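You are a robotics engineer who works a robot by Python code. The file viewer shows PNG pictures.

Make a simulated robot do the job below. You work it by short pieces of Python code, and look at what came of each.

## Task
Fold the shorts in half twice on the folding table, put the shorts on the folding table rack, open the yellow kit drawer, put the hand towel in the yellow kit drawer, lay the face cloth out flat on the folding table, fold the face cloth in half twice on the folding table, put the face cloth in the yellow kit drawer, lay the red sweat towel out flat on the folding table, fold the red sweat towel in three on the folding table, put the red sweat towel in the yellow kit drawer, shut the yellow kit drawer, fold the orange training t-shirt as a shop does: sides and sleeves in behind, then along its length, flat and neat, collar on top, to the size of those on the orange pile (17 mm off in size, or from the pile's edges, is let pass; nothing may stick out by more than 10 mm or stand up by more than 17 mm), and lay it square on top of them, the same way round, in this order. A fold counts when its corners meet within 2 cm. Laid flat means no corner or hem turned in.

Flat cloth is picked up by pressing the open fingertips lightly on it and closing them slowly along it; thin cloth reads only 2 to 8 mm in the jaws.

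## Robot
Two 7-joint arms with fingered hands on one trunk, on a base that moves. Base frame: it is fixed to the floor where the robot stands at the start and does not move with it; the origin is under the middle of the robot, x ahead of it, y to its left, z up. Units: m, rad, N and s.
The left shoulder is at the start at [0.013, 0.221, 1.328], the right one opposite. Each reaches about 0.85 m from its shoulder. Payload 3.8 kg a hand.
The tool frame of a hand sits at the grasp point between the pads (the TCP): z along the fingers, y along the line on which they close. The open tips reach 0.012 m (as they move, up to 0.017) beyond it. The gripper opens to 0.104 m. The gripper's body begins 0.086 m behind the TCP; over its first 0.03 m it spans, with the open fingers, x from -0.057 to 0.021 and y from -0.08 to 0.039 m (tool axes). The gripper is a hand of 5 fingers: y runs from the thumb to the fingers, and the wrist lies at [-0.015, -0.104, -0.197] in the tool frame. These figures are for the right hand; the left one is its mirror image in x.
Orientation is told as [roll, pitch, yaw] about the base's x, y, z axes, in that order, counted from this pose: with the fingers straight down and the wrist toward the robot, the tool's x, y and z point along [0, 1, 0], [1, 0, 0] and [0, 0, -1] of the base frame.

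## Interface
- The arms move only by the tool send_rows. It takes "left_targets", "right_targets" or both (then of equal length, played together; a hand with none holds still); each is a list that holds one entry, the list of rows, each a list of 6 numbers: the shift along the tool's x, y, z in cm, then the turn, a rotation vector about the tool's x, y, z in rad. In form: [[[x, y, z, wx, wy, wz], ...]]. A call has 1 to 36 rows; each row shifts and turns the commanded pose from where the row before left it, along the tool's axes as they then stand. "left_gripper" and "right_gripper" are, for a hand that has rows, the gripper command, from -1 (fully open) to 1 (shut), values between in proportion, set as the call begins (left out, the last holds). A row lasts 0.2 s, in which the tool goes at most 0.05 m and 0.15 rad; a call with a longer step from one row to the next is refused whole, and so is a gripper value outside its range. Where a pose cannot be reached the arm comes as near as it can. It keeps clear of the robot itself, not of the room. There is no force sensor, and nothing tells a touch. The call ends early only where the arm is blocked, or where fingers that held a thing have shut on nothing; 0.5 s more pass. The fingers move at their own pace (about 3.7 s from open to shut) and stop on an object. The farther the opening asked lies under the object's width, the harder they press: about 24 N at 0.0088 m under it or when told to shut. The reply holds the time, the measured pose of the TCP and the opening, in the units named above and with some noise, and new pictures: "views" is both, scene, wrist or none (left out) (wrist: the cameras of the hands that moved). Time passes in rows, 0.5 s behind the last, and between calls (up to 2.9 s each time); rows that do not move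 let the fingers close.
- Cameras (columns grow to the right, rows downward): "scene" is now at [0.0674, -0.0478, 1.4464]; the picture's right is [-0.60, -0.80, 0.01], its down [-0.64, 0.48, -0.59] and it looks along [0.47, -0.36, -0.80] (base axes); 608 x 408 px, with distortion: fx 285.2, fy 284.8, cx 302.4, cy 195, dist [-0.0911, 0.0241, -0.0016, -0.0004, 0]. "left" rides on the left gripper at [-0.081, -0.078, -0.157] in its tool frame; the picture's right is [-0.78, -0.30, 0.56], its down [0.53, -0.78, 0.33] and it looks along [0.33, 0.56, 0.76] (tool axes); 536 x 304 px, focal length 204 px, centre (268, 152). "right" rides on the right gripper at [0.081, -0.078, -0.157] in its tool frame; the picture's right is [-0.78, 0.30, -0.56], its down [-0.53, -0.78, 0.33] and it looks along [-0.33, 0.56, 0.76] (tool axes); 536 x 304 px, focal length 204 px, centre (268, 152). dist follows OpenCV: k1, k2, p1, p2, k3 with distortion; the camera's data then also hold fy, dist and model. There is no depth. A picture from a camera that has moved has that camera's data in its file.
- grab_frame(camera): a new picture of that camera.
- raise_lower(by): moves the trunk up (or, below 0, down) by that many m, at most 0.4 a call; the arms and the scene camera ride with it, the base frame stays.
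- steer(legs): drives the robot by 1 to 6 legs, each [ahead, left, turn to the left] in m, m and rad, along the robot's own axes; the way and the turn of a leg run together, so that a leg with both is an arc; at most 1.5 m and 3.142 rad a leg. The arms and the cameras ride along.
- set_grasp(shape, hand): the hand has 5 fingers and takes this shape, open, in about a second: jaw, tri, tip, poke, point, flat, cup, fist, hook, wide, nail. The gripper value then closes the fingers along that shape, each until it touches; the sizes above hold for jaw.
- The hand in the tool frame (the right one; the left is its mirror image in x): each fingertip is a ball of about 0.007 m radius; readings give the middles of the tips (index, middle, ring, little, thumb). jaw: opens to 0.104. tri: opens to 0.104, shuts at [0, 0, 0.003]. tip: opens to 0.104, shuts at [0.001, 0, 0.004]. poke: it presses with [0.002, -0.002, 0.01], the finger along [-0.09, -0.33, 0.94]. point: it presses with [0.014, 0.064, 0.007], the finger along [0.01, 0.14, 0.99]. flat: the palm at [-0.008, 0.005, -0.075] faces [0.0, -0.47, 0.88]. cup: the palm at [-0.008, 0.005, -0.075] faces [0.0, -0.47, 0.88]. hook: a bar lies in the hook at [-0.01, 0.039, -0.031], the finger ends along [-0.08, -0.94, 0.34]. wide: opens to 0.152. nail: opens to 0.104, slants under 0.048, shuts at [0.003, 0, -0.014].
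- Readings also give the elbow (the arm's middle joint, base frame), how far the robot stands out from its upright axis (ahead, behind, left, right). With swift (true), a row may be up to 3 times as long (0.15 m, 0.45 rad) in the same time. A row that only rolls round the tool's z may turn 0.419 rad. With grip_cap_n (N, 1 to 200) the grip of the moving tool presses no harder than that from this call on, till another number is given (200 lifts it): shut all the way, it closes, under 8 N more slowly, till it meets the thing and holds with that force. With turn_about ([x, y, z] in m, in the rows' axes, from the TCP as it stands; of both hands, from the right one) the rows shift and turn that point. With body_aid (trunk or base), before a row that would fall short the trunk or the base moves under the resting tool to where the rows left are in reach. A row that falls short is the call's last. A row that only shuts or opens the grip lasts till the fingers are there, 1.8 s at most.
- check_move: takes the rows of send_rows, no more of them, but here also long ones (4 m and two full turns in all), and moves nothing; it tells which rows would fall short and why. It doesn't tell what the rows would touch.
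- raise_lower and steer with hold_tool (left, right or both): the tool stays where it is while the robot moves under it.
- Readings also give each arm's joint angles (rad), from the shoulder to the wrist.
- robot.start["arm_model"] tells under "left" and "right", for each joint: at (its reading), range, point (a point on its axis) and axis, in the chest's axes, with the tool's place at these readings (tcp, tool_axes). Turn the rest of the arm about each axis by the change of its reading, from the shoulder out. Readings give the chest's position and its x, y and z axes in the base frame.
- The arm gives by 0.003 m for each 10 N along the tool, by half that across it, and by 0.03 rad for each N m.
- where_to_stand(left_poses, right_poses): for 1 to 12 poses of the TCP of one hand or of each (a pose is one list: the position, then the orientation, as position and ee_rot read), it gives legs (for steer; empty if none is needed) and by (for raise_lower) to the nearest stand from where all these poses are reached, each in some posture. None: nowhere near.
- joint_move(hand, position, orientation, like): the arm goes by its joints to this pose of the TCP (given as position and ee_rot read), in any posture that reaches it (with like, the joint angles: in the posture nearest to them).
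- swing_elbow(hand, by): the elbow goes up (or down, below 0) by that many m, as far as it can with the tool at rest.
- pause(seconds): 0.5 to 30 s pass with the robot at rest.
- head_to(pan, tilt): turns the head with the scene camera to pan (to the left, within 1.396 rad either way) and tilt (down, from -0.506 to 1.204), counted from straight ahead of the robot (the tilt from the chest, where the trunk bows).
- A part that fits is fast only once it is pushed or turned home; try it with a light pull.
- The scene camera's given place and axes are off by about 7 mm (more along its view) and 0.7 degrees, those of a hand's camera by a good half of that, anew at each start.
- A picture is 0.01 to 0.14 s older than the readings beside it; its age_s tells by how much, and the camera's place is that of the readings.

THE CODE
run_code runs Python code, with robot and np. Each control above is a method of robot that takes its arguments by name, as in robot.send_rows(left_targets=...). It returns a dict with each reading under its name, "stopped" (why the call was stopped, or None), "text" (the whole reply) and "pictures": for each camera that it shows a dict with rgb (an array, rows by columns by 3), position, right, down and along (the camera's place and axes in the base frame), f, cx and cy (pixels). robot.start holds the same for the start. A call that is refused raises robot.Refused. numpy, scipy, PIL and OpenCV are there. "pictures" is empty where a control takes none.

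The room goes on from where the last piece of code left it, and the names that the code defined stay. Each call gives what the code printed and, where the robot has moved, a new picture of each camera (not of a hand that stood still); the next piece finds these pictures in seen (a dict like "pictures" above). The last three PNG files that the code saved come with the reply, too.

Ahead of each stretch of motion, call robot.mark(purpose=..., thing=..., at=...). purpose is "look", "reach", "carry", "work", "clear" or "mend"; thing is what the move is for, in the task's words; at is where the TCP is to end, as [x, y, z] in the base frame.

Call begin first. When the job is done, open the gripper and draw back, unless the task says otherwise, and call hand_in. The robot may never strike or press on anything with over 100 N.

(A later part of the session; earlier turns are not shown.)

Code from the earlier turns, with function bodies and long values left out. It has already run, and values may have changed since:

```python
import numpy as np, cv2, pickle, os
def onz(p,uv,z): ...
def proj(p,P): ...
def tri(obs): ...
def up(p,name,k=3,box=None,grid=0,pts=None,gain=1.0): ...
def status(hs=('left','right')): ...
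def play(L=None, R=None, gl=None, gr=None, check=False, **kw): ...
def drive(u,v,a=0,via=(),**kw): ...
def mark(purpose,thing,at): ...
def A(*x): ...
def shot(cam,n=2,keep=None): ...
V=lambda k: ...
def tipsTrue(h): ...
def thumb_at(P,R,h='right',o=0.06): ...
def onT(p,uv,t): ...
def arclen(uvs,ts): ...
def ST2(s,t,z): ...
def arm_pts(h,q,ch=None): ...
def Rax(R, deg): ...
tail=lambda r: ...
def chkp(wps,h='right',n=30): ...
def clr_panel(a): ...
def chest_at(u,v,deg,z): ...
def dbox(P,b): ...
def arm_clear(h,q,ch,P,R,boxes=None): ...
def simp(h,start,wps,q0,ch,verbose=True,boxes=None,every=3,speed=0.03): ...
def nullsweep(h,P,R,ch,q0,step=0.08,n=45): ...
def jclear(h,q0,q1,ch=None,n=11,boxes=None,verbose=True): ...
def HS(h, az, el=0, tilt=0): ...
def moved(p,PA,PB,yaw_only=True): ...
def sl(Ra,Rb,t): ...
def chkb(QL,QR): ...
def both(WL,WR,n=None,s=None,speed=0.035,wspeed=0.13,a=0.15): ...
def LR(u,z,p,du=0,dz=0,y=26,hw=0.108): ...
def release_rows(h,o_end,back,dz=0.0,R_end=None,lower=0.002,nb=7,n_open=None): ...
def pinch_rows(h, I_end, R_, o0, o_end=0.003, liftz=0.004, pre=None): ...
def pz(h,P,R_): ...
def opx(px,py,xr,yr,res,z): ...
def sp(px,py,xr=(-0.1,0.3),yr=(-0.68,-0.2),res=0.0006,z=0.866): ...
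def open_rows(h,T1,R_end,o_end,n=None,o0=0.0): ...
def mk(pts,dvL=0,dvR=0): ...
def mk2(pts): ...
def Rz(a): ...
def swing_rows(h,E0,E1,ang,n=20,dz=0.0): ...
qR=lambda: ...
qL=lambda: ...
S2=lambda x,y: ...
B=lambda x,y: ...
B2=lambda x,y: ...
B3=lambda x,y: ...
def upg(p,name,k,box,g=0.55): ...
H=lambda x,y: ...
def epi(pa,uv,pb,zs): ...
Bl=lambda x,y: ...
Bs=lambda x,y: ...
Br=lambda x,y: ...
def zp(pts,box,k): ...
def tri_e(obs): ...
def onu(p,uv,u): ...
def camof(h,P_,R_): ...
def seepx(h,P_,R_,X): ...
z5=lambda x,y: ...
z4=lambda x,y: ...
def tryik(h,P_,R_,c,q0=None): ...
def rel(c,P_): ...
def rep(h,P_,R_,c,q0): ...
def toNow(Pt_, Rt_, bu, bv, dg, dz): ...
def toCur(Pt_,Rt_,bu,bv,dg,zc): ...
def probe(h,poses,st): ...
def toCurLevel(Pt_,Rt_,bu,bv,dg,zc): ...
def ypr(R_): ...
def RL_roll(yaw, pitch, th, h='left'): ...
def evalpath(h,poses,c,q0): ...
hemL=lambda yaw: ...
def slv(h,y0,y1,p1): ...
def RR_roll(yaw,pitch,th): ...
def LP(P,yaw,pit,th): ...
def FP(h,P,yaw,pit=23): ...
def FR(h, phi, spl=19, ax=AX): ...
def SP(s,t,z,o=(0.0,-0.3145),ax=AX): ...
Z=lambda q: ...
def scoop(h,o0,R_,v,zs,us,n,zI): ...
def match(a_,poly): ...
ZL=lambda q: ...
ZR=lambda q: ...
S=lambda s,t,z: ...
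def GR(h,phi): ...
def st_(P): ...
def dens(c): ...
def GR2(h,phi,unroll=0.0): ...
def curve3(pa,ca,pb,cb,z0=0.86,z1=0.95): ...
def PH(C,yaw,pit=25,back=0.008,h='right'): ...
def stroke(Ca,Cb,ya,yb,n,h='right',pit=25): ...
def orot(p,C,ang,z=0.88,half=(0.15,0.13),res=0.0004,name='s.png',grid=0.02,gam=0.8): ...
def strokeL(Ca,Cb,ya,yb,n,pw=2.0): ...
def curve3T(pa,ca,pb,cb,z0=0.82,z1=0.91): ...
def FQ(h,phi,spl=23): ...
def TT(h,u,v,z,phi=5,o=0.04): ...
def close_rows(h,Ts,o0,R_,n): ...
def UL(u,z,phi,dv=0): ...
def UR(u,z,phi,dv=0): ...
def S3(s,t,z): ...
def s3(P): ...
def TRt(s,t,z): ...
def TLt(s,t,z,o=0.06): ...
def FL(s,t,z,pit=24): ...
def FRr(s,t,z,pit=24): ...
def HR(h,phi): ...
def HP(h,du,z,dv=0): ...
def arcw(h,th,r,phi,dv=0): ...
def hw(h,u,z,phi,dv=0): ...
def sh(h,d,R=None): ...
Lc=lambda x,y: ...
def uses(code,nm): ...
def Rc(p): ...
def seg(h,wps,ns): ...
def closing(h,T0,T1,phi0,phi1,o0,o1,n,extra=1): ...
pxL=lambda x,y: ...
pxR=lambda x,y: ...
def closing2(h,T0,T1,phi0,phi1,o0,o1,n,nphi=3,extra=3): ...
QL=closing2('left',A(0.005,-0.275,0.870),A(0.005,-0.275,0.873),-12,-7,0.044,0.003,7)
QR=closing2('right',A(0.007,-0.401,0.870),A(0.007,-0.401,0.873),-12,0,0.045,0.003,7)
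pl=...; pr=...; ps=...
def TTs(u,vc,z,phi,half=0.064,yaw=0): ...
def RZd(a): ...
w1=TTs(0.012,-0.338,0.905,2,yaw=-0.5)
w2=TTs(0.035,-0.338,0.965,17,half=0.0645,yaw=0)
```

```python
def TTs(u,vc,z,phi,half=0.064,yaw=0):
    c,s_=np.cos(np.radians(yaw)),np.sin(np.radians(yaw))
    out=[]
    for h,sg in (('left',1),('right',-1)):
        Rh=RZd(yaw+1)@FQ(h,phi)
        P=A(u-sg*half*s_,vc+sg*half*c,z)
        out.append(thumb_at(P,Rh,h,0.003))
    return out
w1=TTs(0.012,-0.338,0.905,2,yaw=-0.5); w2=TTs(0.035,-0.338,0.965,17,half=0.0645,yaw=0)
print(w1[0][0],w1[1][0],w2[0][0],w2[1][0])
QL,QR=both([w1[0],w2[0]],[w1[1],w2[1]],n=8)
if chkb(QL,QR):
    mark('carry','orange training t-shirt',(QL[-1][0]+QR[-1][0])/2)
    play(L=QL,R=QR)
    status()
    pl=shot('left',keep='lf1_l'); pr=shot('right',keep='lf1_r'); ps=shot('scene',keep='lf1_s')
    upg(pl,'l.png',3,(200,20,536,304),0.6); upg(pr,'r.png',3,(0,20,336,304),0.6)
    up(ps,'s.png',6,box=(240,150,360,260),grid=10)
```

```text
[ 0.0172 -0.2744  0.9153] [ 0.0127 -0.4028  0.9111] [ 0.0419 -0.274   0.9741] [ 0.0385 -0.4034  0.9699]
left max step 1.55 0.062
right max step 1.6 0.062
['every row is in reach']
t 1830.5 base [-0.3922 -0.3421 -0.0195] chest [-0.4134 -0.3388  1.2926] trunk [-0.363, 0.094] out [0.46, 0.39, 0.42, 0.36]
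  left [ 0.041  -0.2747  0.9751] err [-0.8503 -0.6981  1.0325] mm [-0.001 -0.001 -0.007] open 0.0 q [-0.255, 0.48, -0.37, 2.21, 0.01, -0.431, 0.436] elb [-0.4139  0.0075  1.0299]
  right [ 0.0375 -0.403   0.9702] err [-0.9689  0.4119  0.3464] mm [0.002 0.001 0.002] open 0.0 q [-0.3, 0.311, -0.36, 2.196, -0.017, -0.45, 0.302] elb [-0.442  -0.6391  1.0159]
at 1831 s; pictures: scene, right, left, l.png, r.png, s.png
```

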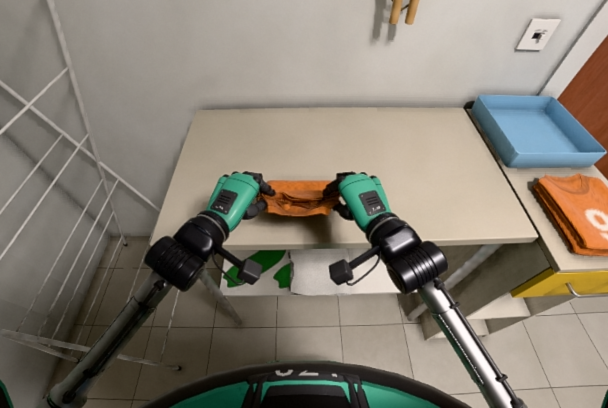

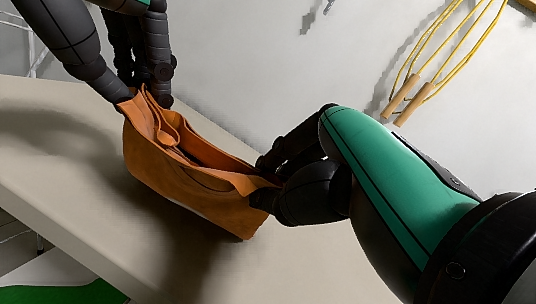

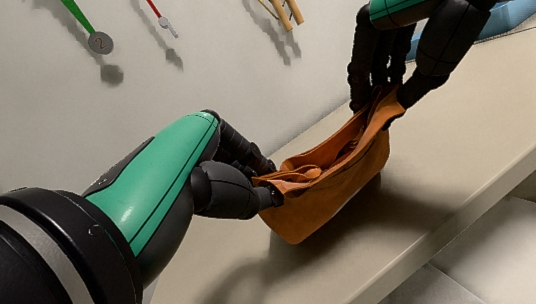

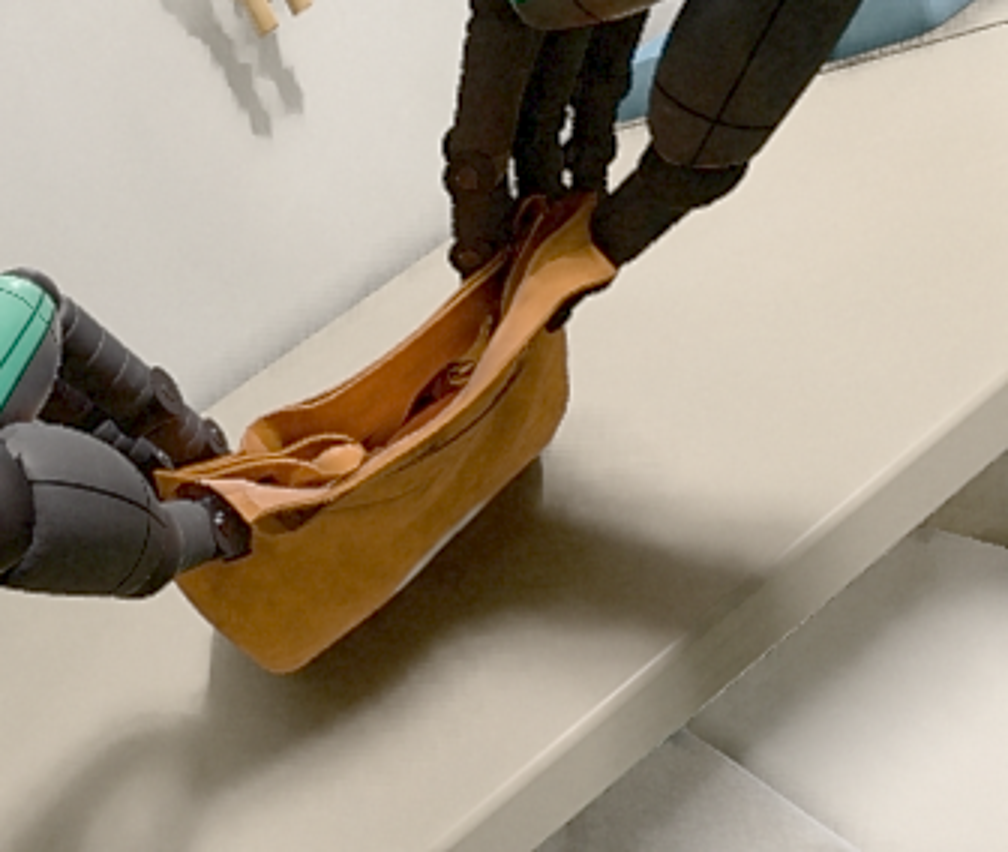

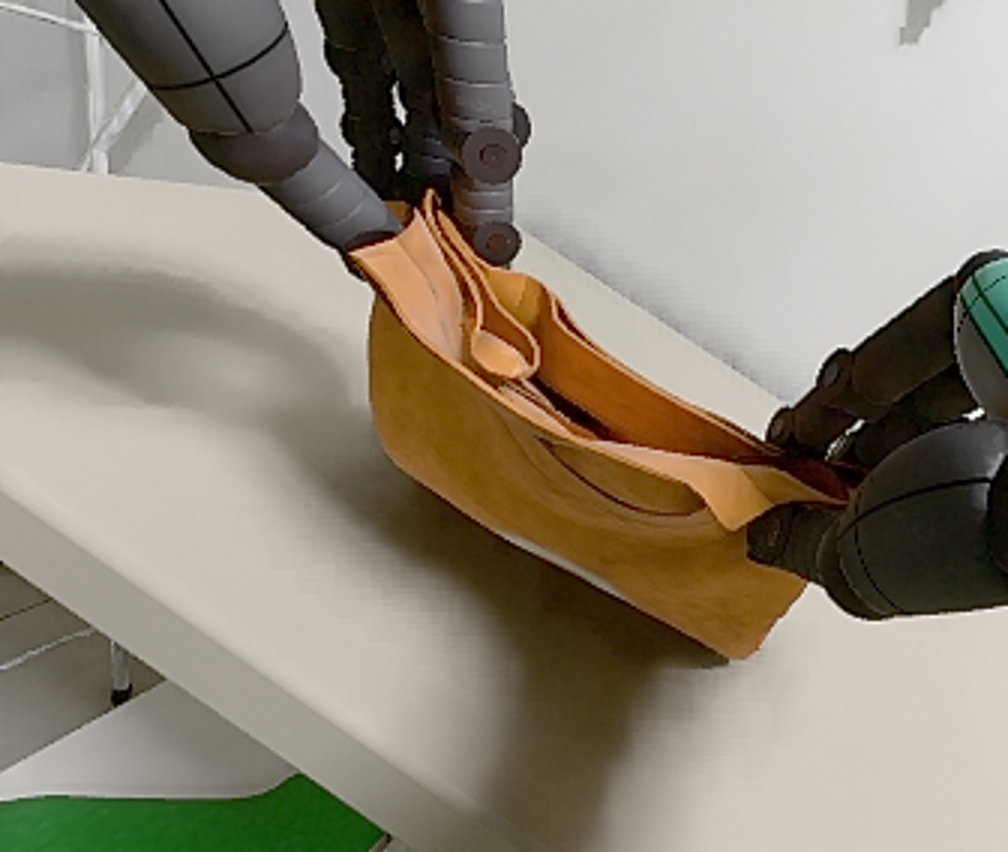

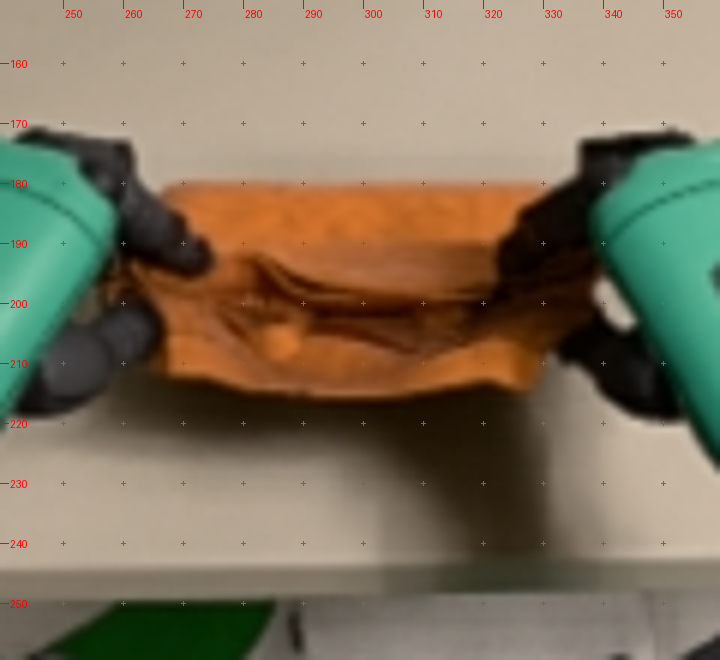

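```python
w1=TTs(0.055,-0.338,1.03,32,half=0.0645); w2=TTs(0.055,-0.338,1.115,42,half=0.0645)
QL,QR=both([w1[0],w2[0]],[w1[1],w2[1]],n=11)
if chkb(QL,QR):
    mark('carry','orange training t-shirt',(QL[-1][0]+QR[-1][0])/2)
    play(L=QL,R=QR)
    status()
    pl=shot('left',keep='lf2_l'); pr=shot('right',keep='lf2_r'); ps=shot('scene',keep='lf2_s')
    upg(pl,'l.png',3,(200,20,536,304),0.6); upg(pr,'r.png',3,(0,20,336,304),0.6)
    up(ps,'s.png',5,box=(220,100,380,250),grid=10)
```

```text
left max step 1.68 0.061
right max step 1.68 0.061
['every row is in reach']
t 1833.4 base [-0.3922 -0.3422 -0.0195] chest [-0.4129 -0.3387  1.2929] trunk [-0.363, 0.094] out [0.5, 0.39, 0.42, 0.35]
  left [ 0.0638 -0.2753  1.1225] err [-0.2409 -0.3601  1.422 ] mm [-0.004 -0.003 -0.003] open 0.0 q [0.424, 0.48, -0.356, 2.286, 0.583, -1.431, 0.562] elb [-0.24    0.0051  1.0601]
  right [ 0.0621 -0.4028  1.1178] err [0.1106 0.2297 0.8368] mm [ 0.005  0.    -0.003] open 0.0 q [0.349, 0.223, -0.312, 2.283, 0.375, -1.538, 0.431] elb [-0.2597 -0.6175  1.0288]
at 1834 s; pictures: scene, right, left, l.png, r.png, s.png
```

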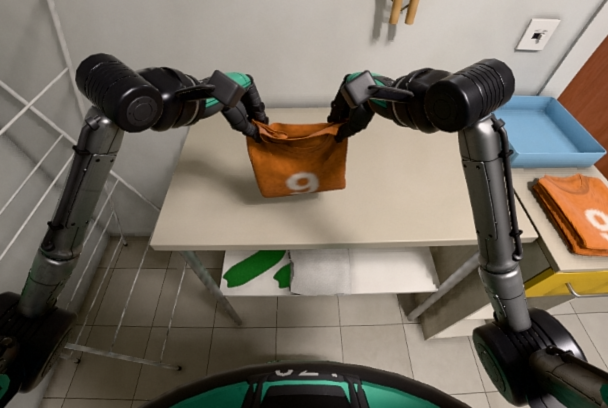

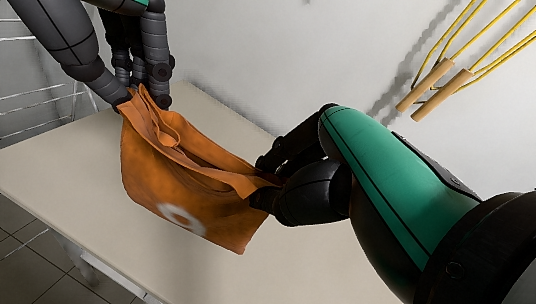

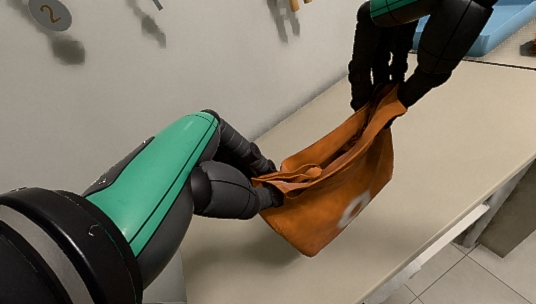

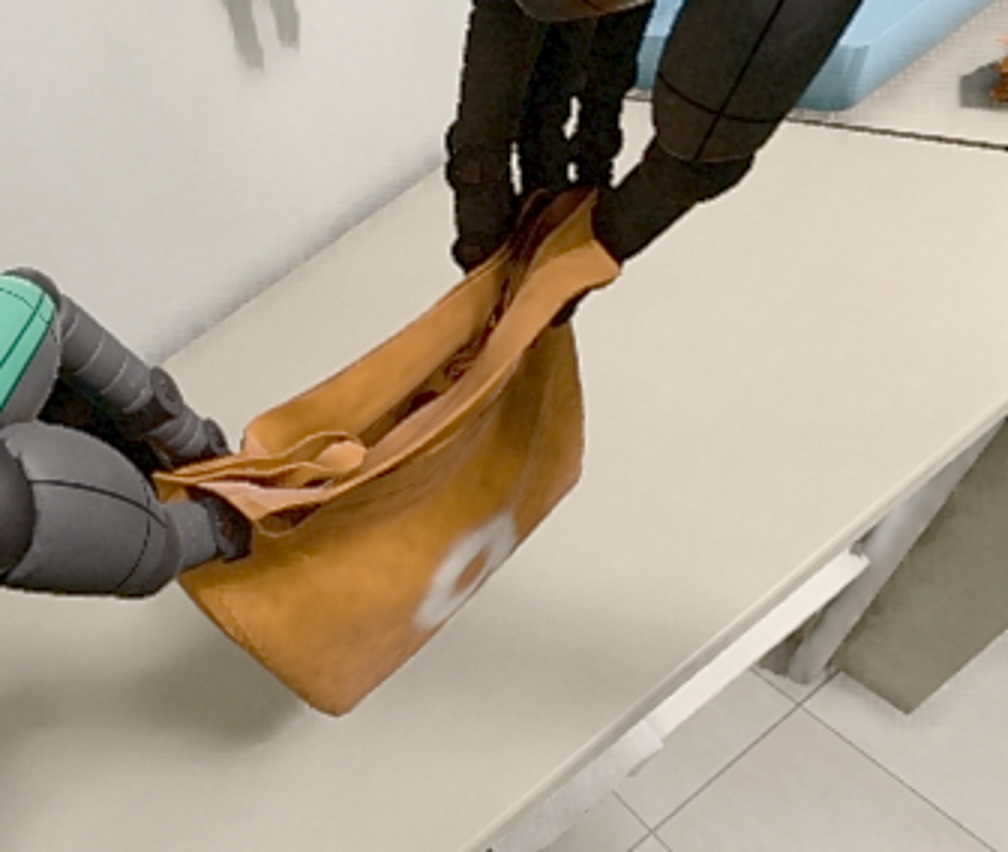

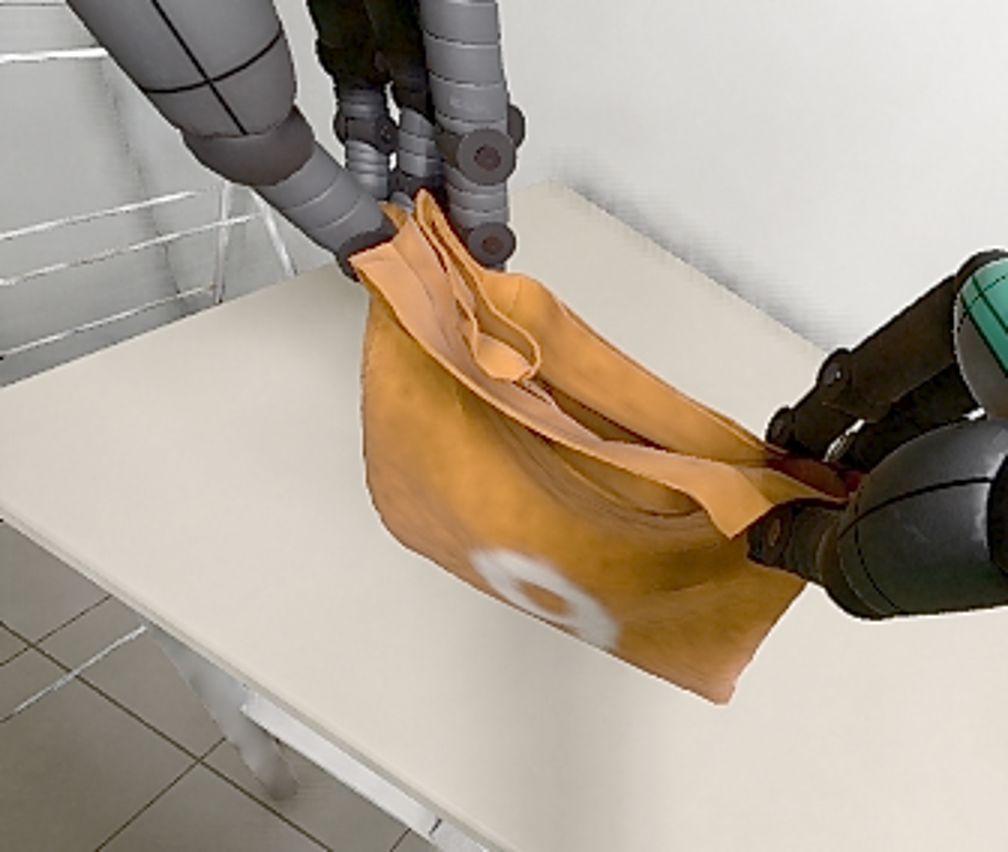

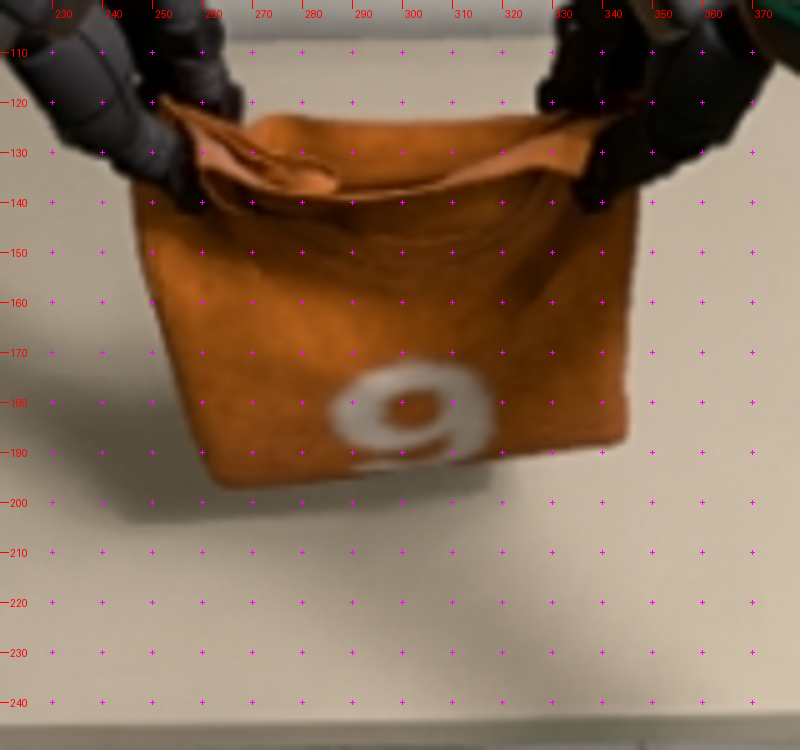

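```python
pl=V('lf2_l'); pr=V('lf2_r'); ps=V('lf2_s')
pxL=lambda x,y:(200+x/3,20+y/3); pxR=lambda x,y:(x/3,20+y/3)
for nm,obs in (('botL',[(ps,(262.5,196)),(pl,pxL(335,712)),(pr,pxR(380,515))]),('botR',[(ps,(344.3,187)),(pl,pxL(582,470)),(pr,pxR(724,702))]),
               ('tipL',[(ps,(259.5,132.5)),(pl,pxL(252,520)),(pr,pxR(350,257))]),('tipR',[(ps,(336,134)),(pl,pxL(620,270)),(pr,pxR(731,537))])):
    P,e=tri(obs); print(nm,np.round(P,4),np.round(e,1).tolist())
for h in ('left','right'): print(h,np.round(tipsTrue(h),3))
```

```text
botL [ 0.0458 -0.2647  0.9804] [[-1.1, -2.2], [-1.0, 0.4], [-0.2, 4.6]]
botR [ 0.0661 -0.4308  0.9747] [[0.4, -0.5], [-0.7, 0.2], [-0.6, 0.9]]
tipL [ 0.0323 -0.2815  1.1437] [[-0.2, 0.4], [-0.2, -1.2], [-0.4, 0.0]]
tipR [ 0.025  -0.3941  1.1452] [[-0.1, 0.5], [0.5, -0.2], [0.5, -1.0]]
left [[ 0.071 -0.284  1.12 ]
 [ 0.075 -0.266  1.115]
 [ 0.072 -0.251  1.115]
 [ 0.076 -0.234  1.122]
 [ 0.056 -0.273  1.113]]
right [[ 0.068 -0.391  1.119]
 [ 0.074 -0.411  1.114]
 [ 0.07  -0.427  1.111]
 [ 0.073 -0.445  1.121]
 [ 0.054 -0.403  1.114]]
at 1834 s; pictures: none, as the robot has not moved
```

```python
pb=V('pileB')
orot(pb,A(0.05,-1.038,0),0,z=0.90,half=(0.14,0.13),name='s.png')
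for nm,obs in (('9 hole',[(ps,(301.5,181.5)),(pl,pxL(472,572)),(pr,pxR(548,600))]),):
    P,e=tri(obs); print(nm,np.round(P,4),np.round(e,1).tolist())
orot(V('hf6_s'),A(0.05,-1.038,0),0,z=0.90,half=(0.14,0.13),name='l.png')
```

```text
9 hole [ 0.0445 -0.3452  1.0154] [[1.0, 0.7], [-1.0, -1.4], [-1.9, -0.4]]
at 1834 s; pictures: s.png, l.png
```

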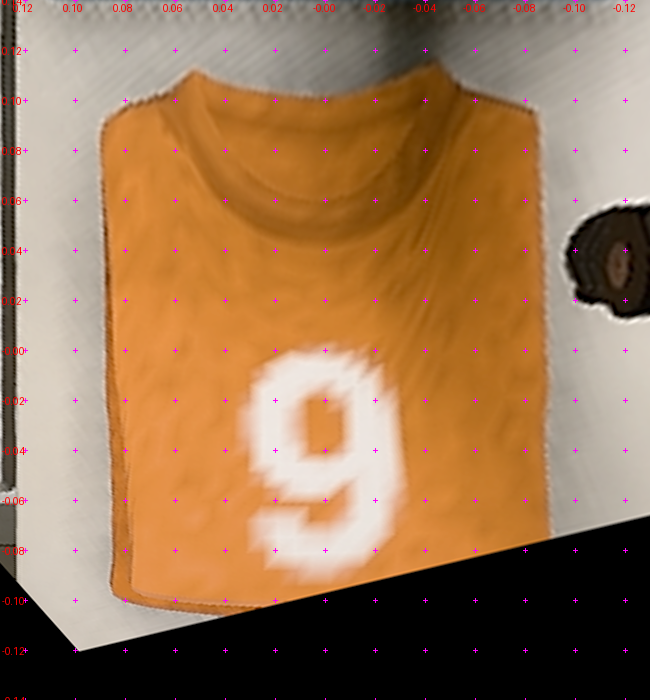

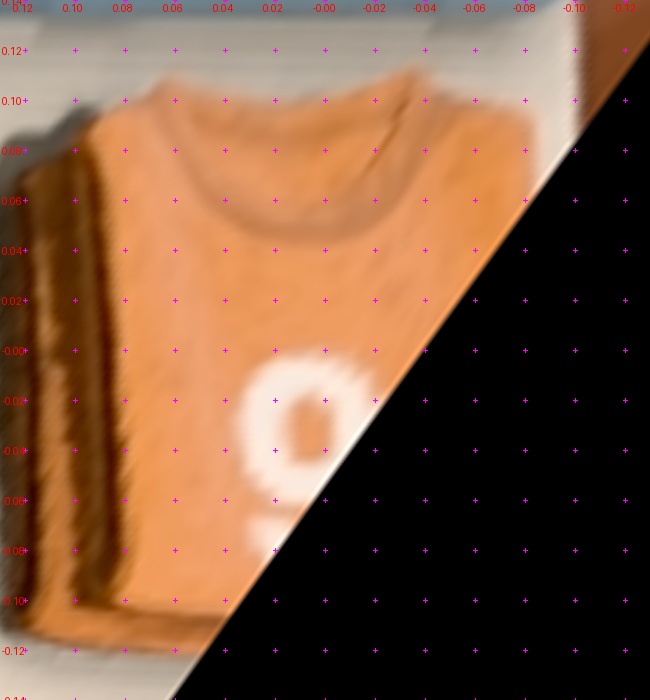

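```python
def laywps(vc,yaw=0,u0=-0.052,half=0.0645):
    pts=[(u0,1.095,42),(u0,1.062,45),(u0+0.035,1.052,52),(u0+0.095,1.022,62),(u0+0.14,0.972,74),(u0+0.162,0.935,84)]
    return [TTs(u_,vc+np.tan(np.radians(yaw))*(u_-0.05),z_,ph,half=half,yaw=yaw) for u_,z_,ph in pts]
W=laywps(-0.338)
QL,QR=both([w[0] for w in W],[w[1] for w in W],n=30)
print(chkb(QL,QR))
for w in W:
    P,R_=w[0]; P2,R2=w[1]
    print(np.round(P,3),'wrist',np.round(P+R_@A(0.015,-0.104,-0.197),3),'camL',np.round(P+R_@A(-0.081,-0.078,-0.157),3),'camR',np.round(P2+R2@A(0.081,-0.078,-0.157),3),'knuckle',np.round(P+R_@A(0.02,0.06,-0.07),3))
```

```text
left max step 1.91 0.052
right max step 1.88 0.052
['left hand would fall short: row 6, 7, 8, 9 (row 6: joint 4 at its end (1 is at the shoulder); short by 0.013 m and 0.0 rad; another posture of the arm reaches the last pose; with body_aid the robot looks for a place from which the rows are in reach)', 'right hand would fall short: row 6, 7, 8, 9 (row 6: joint 4 at its end (1 is at the shoulder); short by 0.01 m and 0.0 rad; another posture of the arm reaches the last pose; with body_aid the robot looks for a place from which the rows are in reach)']
False
[-0.044 -0.275  1.101] wrist [-0.169 -0.171  1.254] camL [-0.169 -0.278  1.248] camR [-0.169 -0.391  1.244] knuckle [ 0.007 -0.25   1.176]
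[-0.044 -0.275  1.068] wrist [-0.16  -0.171  1.227] camL [-0.161 -0.278  1.221] camR [-0.161 -0.391  1.217] knuckle [ 0.011 -0.25   1.14 ]
[-0.008 -0.275  1.056] wrist [-0.104 -0.172  1.229] camL [-0.105 -0.279  1.223] camR [-0.106 -0.392  1.219] knuckle [ 0.055 -0.25   1.122]
[ 0.052 -0.275  1.025] wrist [-0.012 -0.173  1.212] camL [-0.015 -0.28   1.206] camR [-0.015 -0.393  1.202] knuckle [ 0.126 -0.251  1.078]
[ 0.097 -0.275  0.973] wrist [ 0.073 -0.174  1.17 ] camL [ 0.07  -0.281  1.164] camR [ 0.069 -0.394  1.16 ] knuckle [ 0.18  -0.251  1.01 ]
[ 0.119 -0.275  0.934] wrist [ 0.13  -0.176  1.134] camL [ 0.125 -0.283  1.127] camR [ 0.125 -0.396  1.123] knuckle [ 0.207 -0.251  0.957]
at 1834 s; pictures: scene
```

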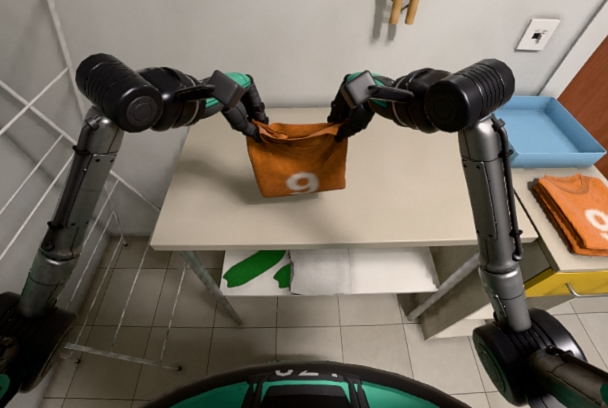

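```python
mark('carry','orange training t-shirt',A(0.025,-1.038,1.12))
drive(-0.43,-1.053,2.0)
status()
ps=shot('scene',n=3,keep='pd1_s'); pl=shot('left',keep='pd1_l'); pr=shot('right',keep='pd1_r')
upg(pl,'l.png',2,(0,0,536,304),0.7); upg(pr,'r.png',2,(0,0,536,304),0.7)
up(ps,'s.png',5,box=(220,100,380,280),grid=10)
```

```text
t 1839.0 base [-0.4311 -1.0504  0.0255] chest [-0.452  -1.0503  1.2927] trunk [-0.363, 0.093] out [0.5, 0.39, 0.42, 0.34]
  left [ 0.0211 -0.9649  1.1224] err [0. 0. 0.] mm [0. 0. 0.] open 0.0 q [0.424, 0.48, -0.356, 2.286, 0.583, -1.429, 0.562] elb [-0.2951 -0.6998  1.0601]
  right [ 0.0252 -1.0926  1.1174] err [0. 0. 0.] mm [0. 0. 0.] open 0.0 q [0.347, 0.223, -0.311, 2.283, 0.377, -1.536, 0.429] elb [-0.2872 -1.3244  1.029 ]
at 1841 s; pictures: scene, right, left, l.png, r.png, s.png
```

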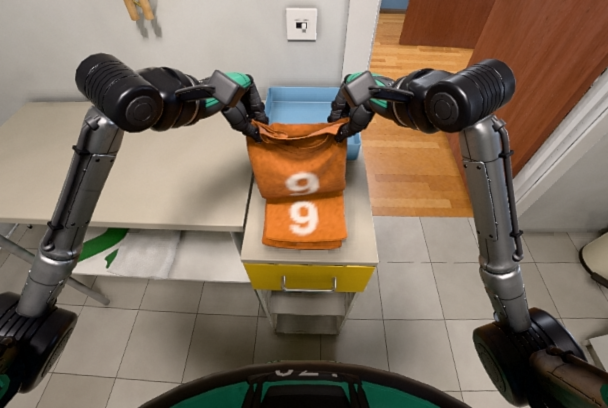

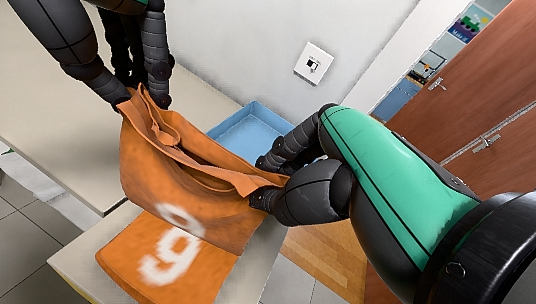

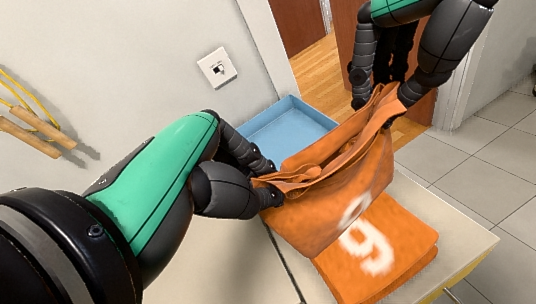

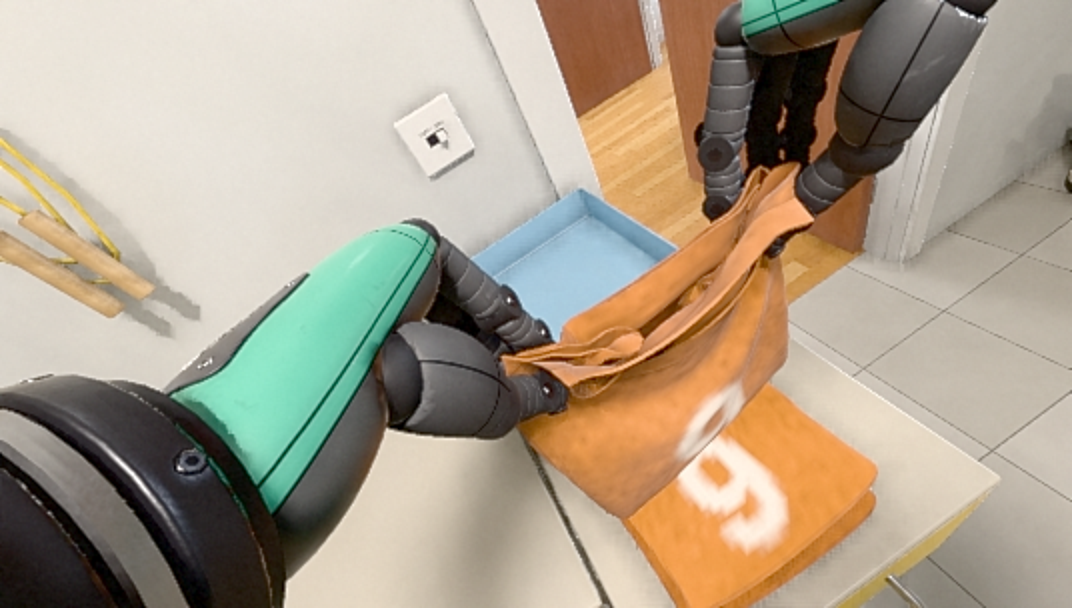

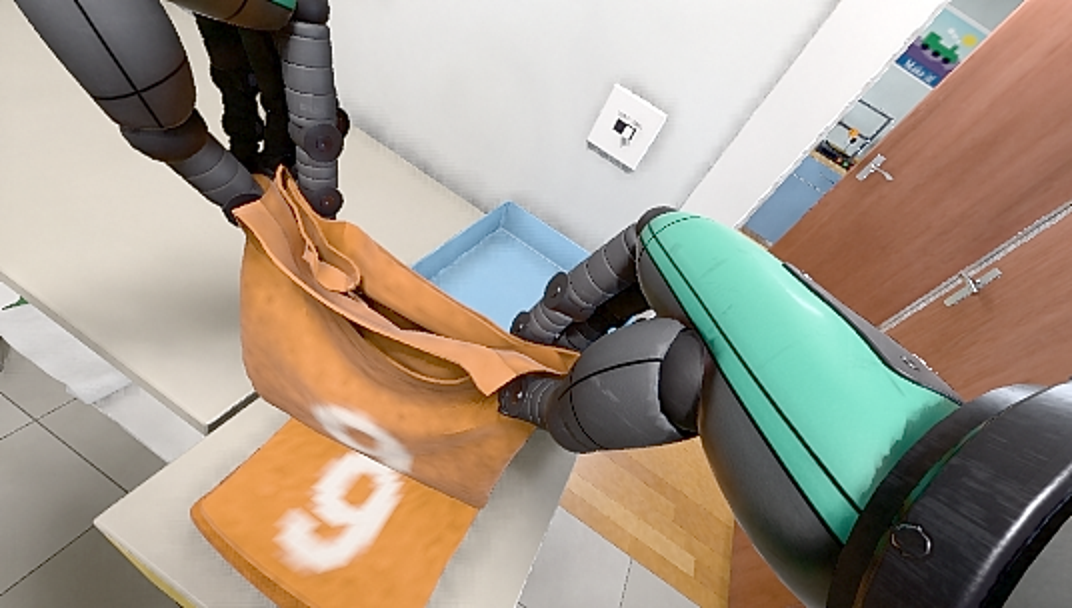

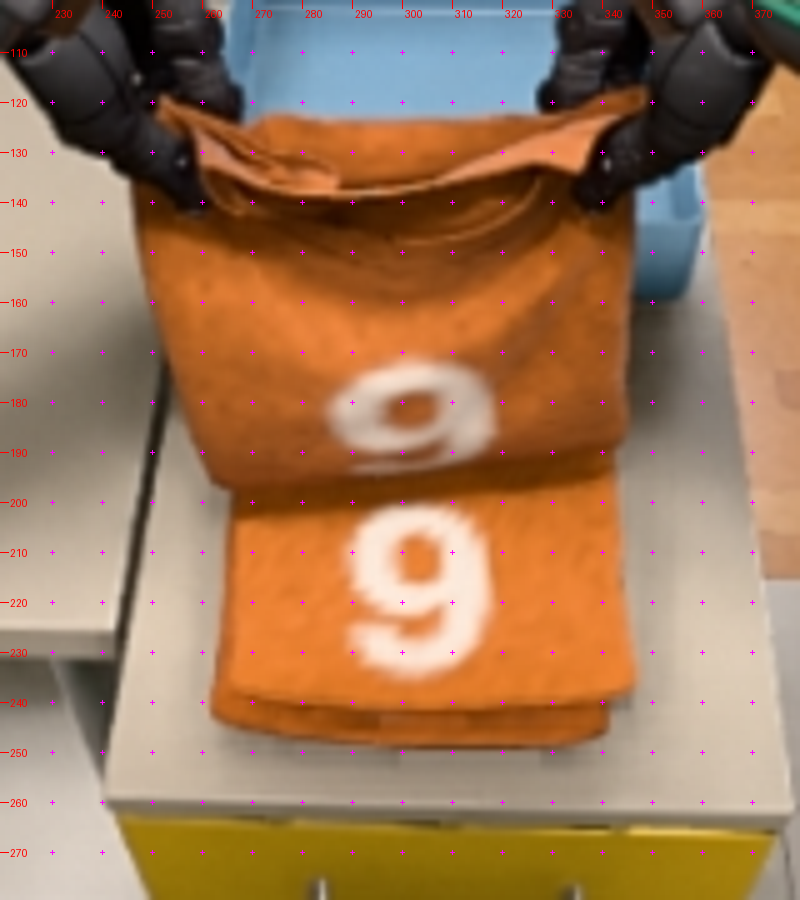

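```python
pl=V('pd1_l'); pr=V('pd1_r'); ps=V('pd1_s')
h2=lambda x,y:(x/2,y/2)
for nm,obs in (('9 hole',[(ps,(303,210.5)),(pl,h2(717,472)),(pr,h2(357,487))]),('nearR',[(ps,(346.5,237)),(pl,h2(877,470))]),('nearL',[(ps,(265.5,238)),(pr,h2(198,505))]),('cabL',[(ps,(241,259.5)),(pr,h2(93,523))]),('cabR',[(ps,(378,262.5)),(pl,h2(1000,480))])):
    P,e=tri(obs); print(nm,np.round(P,4),np.round(e,1).tolist())
for px in ((265.5,238),(305,241.5),(346.5,237),(266,200),(343,195),(303,210.5),(302,234.5),(303,200.5)): print(px,np.round(onz(ps,px,0.898),4))
orot(ps,A(0.05,-1.038,0),0,z=0.898,half=(0.15,0.13),name='s.png')
```

```text
9 hole [ 0.0171 -1.0365  0.9047] [[-0.2, 0.1], [-0.4, -0.9], [-0.5, 0.7]]
nearR [-0.041  -1.1293  0.8942] [[-0.2, 0.2], [0.1, -0.5]]
nearL [-0.0458 -0.9592  0.8915] [[-0.3, -0.2], [0.2, 0.5]]
cabL [-0.0818 -0.9073  0.8583] [[-0.1, -0.0], [0.0, 0.1]]
cabR [-0.0806 -1.1987  0.8575] [[-0.2, 0.2], [0.1, -0.4]]
(265.5, 238) [-0.0498 -0.9609  0.898 ]
(305, 241.5) [-0.0555 -1.0431  0.898 ]
(346.5, 237) [-0.0426 -1.1292  0.898 ]
(266, 200) [ 0.0486 -0.9514  0.898 ]
(343, 195) [ 0.0681 -1.128   0.898 ]
(303, 210.5) [ 0.022  -1.0367  0.898 ]
(302, 234.5) [-0.0391 -1.0364  0.898 ]
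(303, 200.5) [ 0.0497 -1.0359  0.898 ]
at 1841 s; pictures: s.png
```

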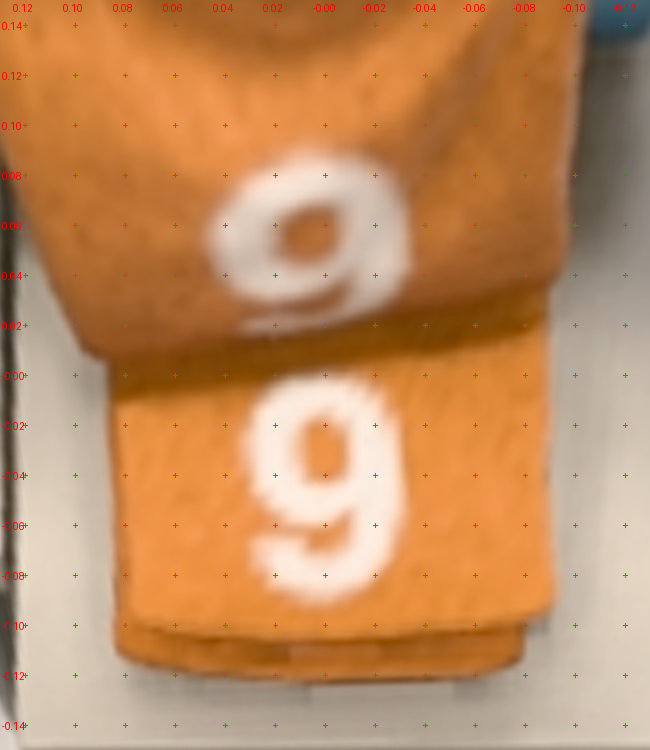

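```python
for nm,obs in (('botL s+l',[(ps,(263,196)),(pl,h2(620,517))]),('botL s+r',[(ps,(262,194)),(pr,h2(256,390))]),('botR s+r',[(ps,(344.3,187.5)),(pr,h2(481,506))]),('botR s+l',[(ps,(344.5,187)),(pl,h2(787,360))]),
   ('9 hole',[(ps,(301.5,181.5)),(pl,h2(713,422)),(pr,h2(365,440))]),('9 left',[(ps,(285.5,182)),(pl,h2(681,447)),(pr,h2(316,412))]),('9 right',[(ps,(318.5,183)),(pl,h2(742,400)),(pr,h2(410,466))])):
    P,e=tri(obs); print(nm,np.round(P,4),np.round(e,1).tolist())
# bottom silhouette lines as planes
def plane(p,a,b):
    o=onz(p,a,0.9); o2=onz(p,b,0.9); c=onz(p,a,1.1)
    n=np.cross(o-c,o2-c); return n/np.linalg.norm(n),c
nS,cS=plane(ps,(268,197),(340,189)); nL,cL_=plane(pl,h2(635,511),h2(780,372)); nR,cR_=plane(pr,h2(270,402),h2(470,502))
for a,b,nm in ((nS,nL,'SL'),(nS,nR,'SR'),(nL,nR,'LR')):
    d=np.cross(a,b); d/=d[1]; print(nm,np.round(d,3))
print(nS,nL,nR)
```

```text
botL s+l [ 0.0083 -0.9551  0.9648] [[-0.8, 0.2], [0.7, -1.0]]
botL s+r [ 0.0048 -0.956   0.9775] [[-0.3, -0.3], [0.1, 0.6]]
botR s+r [ 0.0367 -1.1214  0.9638] [[-0.1, -0.0], [0.1, 0.1]]
botR s+l [ 0.028  -1.1193  0.9736] [[-0.6, 0.7], [0.1, -1.2]]
9 hole [ 0.0056 -1.0363  1.0136] [[0.9, 1.0], [-0.7, -1.6], [-1.8, -0.9]]
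9 left [-0.0012 -1.0078  1.022 ] [[1.2, 0.0], [-0.9, 0.5], [-0.9, -0.4]]
9 right [ 0.0142 -1.0661  0.999 ] [[-0.4, 1.3], [-0.5, -3.0], [-1.4, 0.1]]
SL [-0.119  1.    -0.066]
SR [-0.16   1.    -0.013]
LR [ 0.016  1.    -0.432]
[-0.7783 -0.1328 -0.6137] [-0.9298 -0.1331 -0.3431] [-0.9109 -0.151  -0.3839]
at 1841 s; pictures: none, as the robot has not moved
```

```python
w1=TTs(-0.035,-1.031,1.10,42,half=0.0645,yaw=-2.5); w2=TTs(-0.054,-1.031,1.075,43,half=0.0645,yaw=-4); w3=TTs(-0.054,-1.031,1.052,45,half=0.0645,yaw=-4)
QL,QR=both([w1[0],w2[0],w3[0]],[w1[1],w2[1],w3[1]],n=10)
if chkb(QL,QR):
    mark('carry','orange training t-shirt',(QL[-1][0]+QR[-1][0])/2)
    play(L=QL,R=QR)
    status()
    ps=shot('scene',n=3,keep='pd2_s'); pl=shot('left',keep='pd2_l'); pr=shot('right',keep='pd2_r')
    upg(pl,'l.png',3,(200,20,536,304),0.7); upg(pr,'r.png',3,(0,20,336,304),0.7)
    up(ps,'s.png',5,box=(220,120,380,280),grid=10)
```

```text
left max step 1.36 0.02
right max step 1.45 0.02
['right hand would fall short: row 7 (row 7: joint 4 at its end (1 is at the shoulder); short by 0.015 m and 0.017 rad; another posture of the arm reaches the last pose; with body_aid the robot looks for a place from which the rows are in reach)']
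at 1841 s; pictures: scene
```

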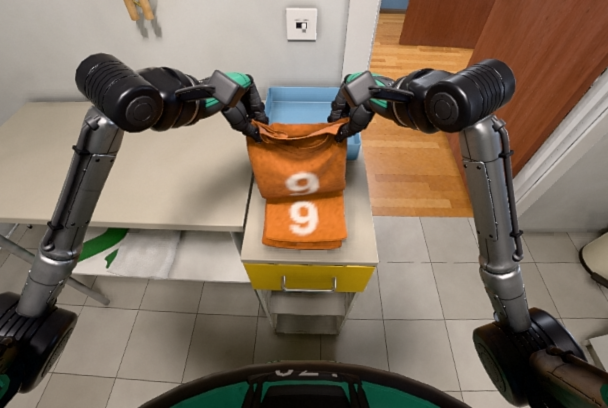

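```python
w1=TTs(-0.035,-1.031,1.10,48,half=0.0645,yaw=-2.5); w2=TTs(-0.052,-1.031,1.075,52,half=0.0645,yaw=-4); w3=TTs(-0.052,-1.031,1.052,53,half=0.0645,yaw=-4)
QL,QR=both([w1[0],w2[0],w3[0]],[w1[1],w2[1],w3[1]],n=10)
if chkb(QL,QR):
    mark('carry','orange training t-shirt',(QL[-1][0]+QR[-1][0])/2)
    play(L=QL,R=QR)
    status()
    ps=shot('scene',n=3,keep='pd2_s'); pl=shot('left',keep='pd2_l'); pr=shot('right',keep='pd2_r')
    upg(pl,'l.png',3,(200,20,536,304),0.7); upg(pr,'r.png',3,(0,20,336,304),0.7)
    up(ps,'s.png',5,box=(220,120,380,280),grid=10)
```

```text
left max step 1.36 0.032
right max step 1.44 0.031
['every row is in reach']
t 1843.3 base [-0.431  -1.0503  0.0255] chest [-0.4527 -1.0514  1.2927] trunk [-0.363, 0.093] out [0.44, 0.39, 0.43, 0.35]
  left [-0.039  -0.9701  1.056 ] err [-0.2142 -0.8282 -0.3152] mm [ 0.002 -0.    -0.   ] open 0.0 q [0.257, 0.539, -0.353, 2.327, 0.71, -1.447, 0.515] elb [-0.3374 -0.6854  1.0499]
  right [-0.0489 -1.0968  1.0521] err [-0.6759 -0.9492 -0.272 ] mm [0.001 0.001 0.001] open 0.0 q [0.099, 0.251, -0.368, 2.435, 0.255, -1.611, 0.592] elb [-0.3553 -1.3319  1.0099]
at 1844 s; pictures: scene, right, left, l.png, r.png, s.png
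```

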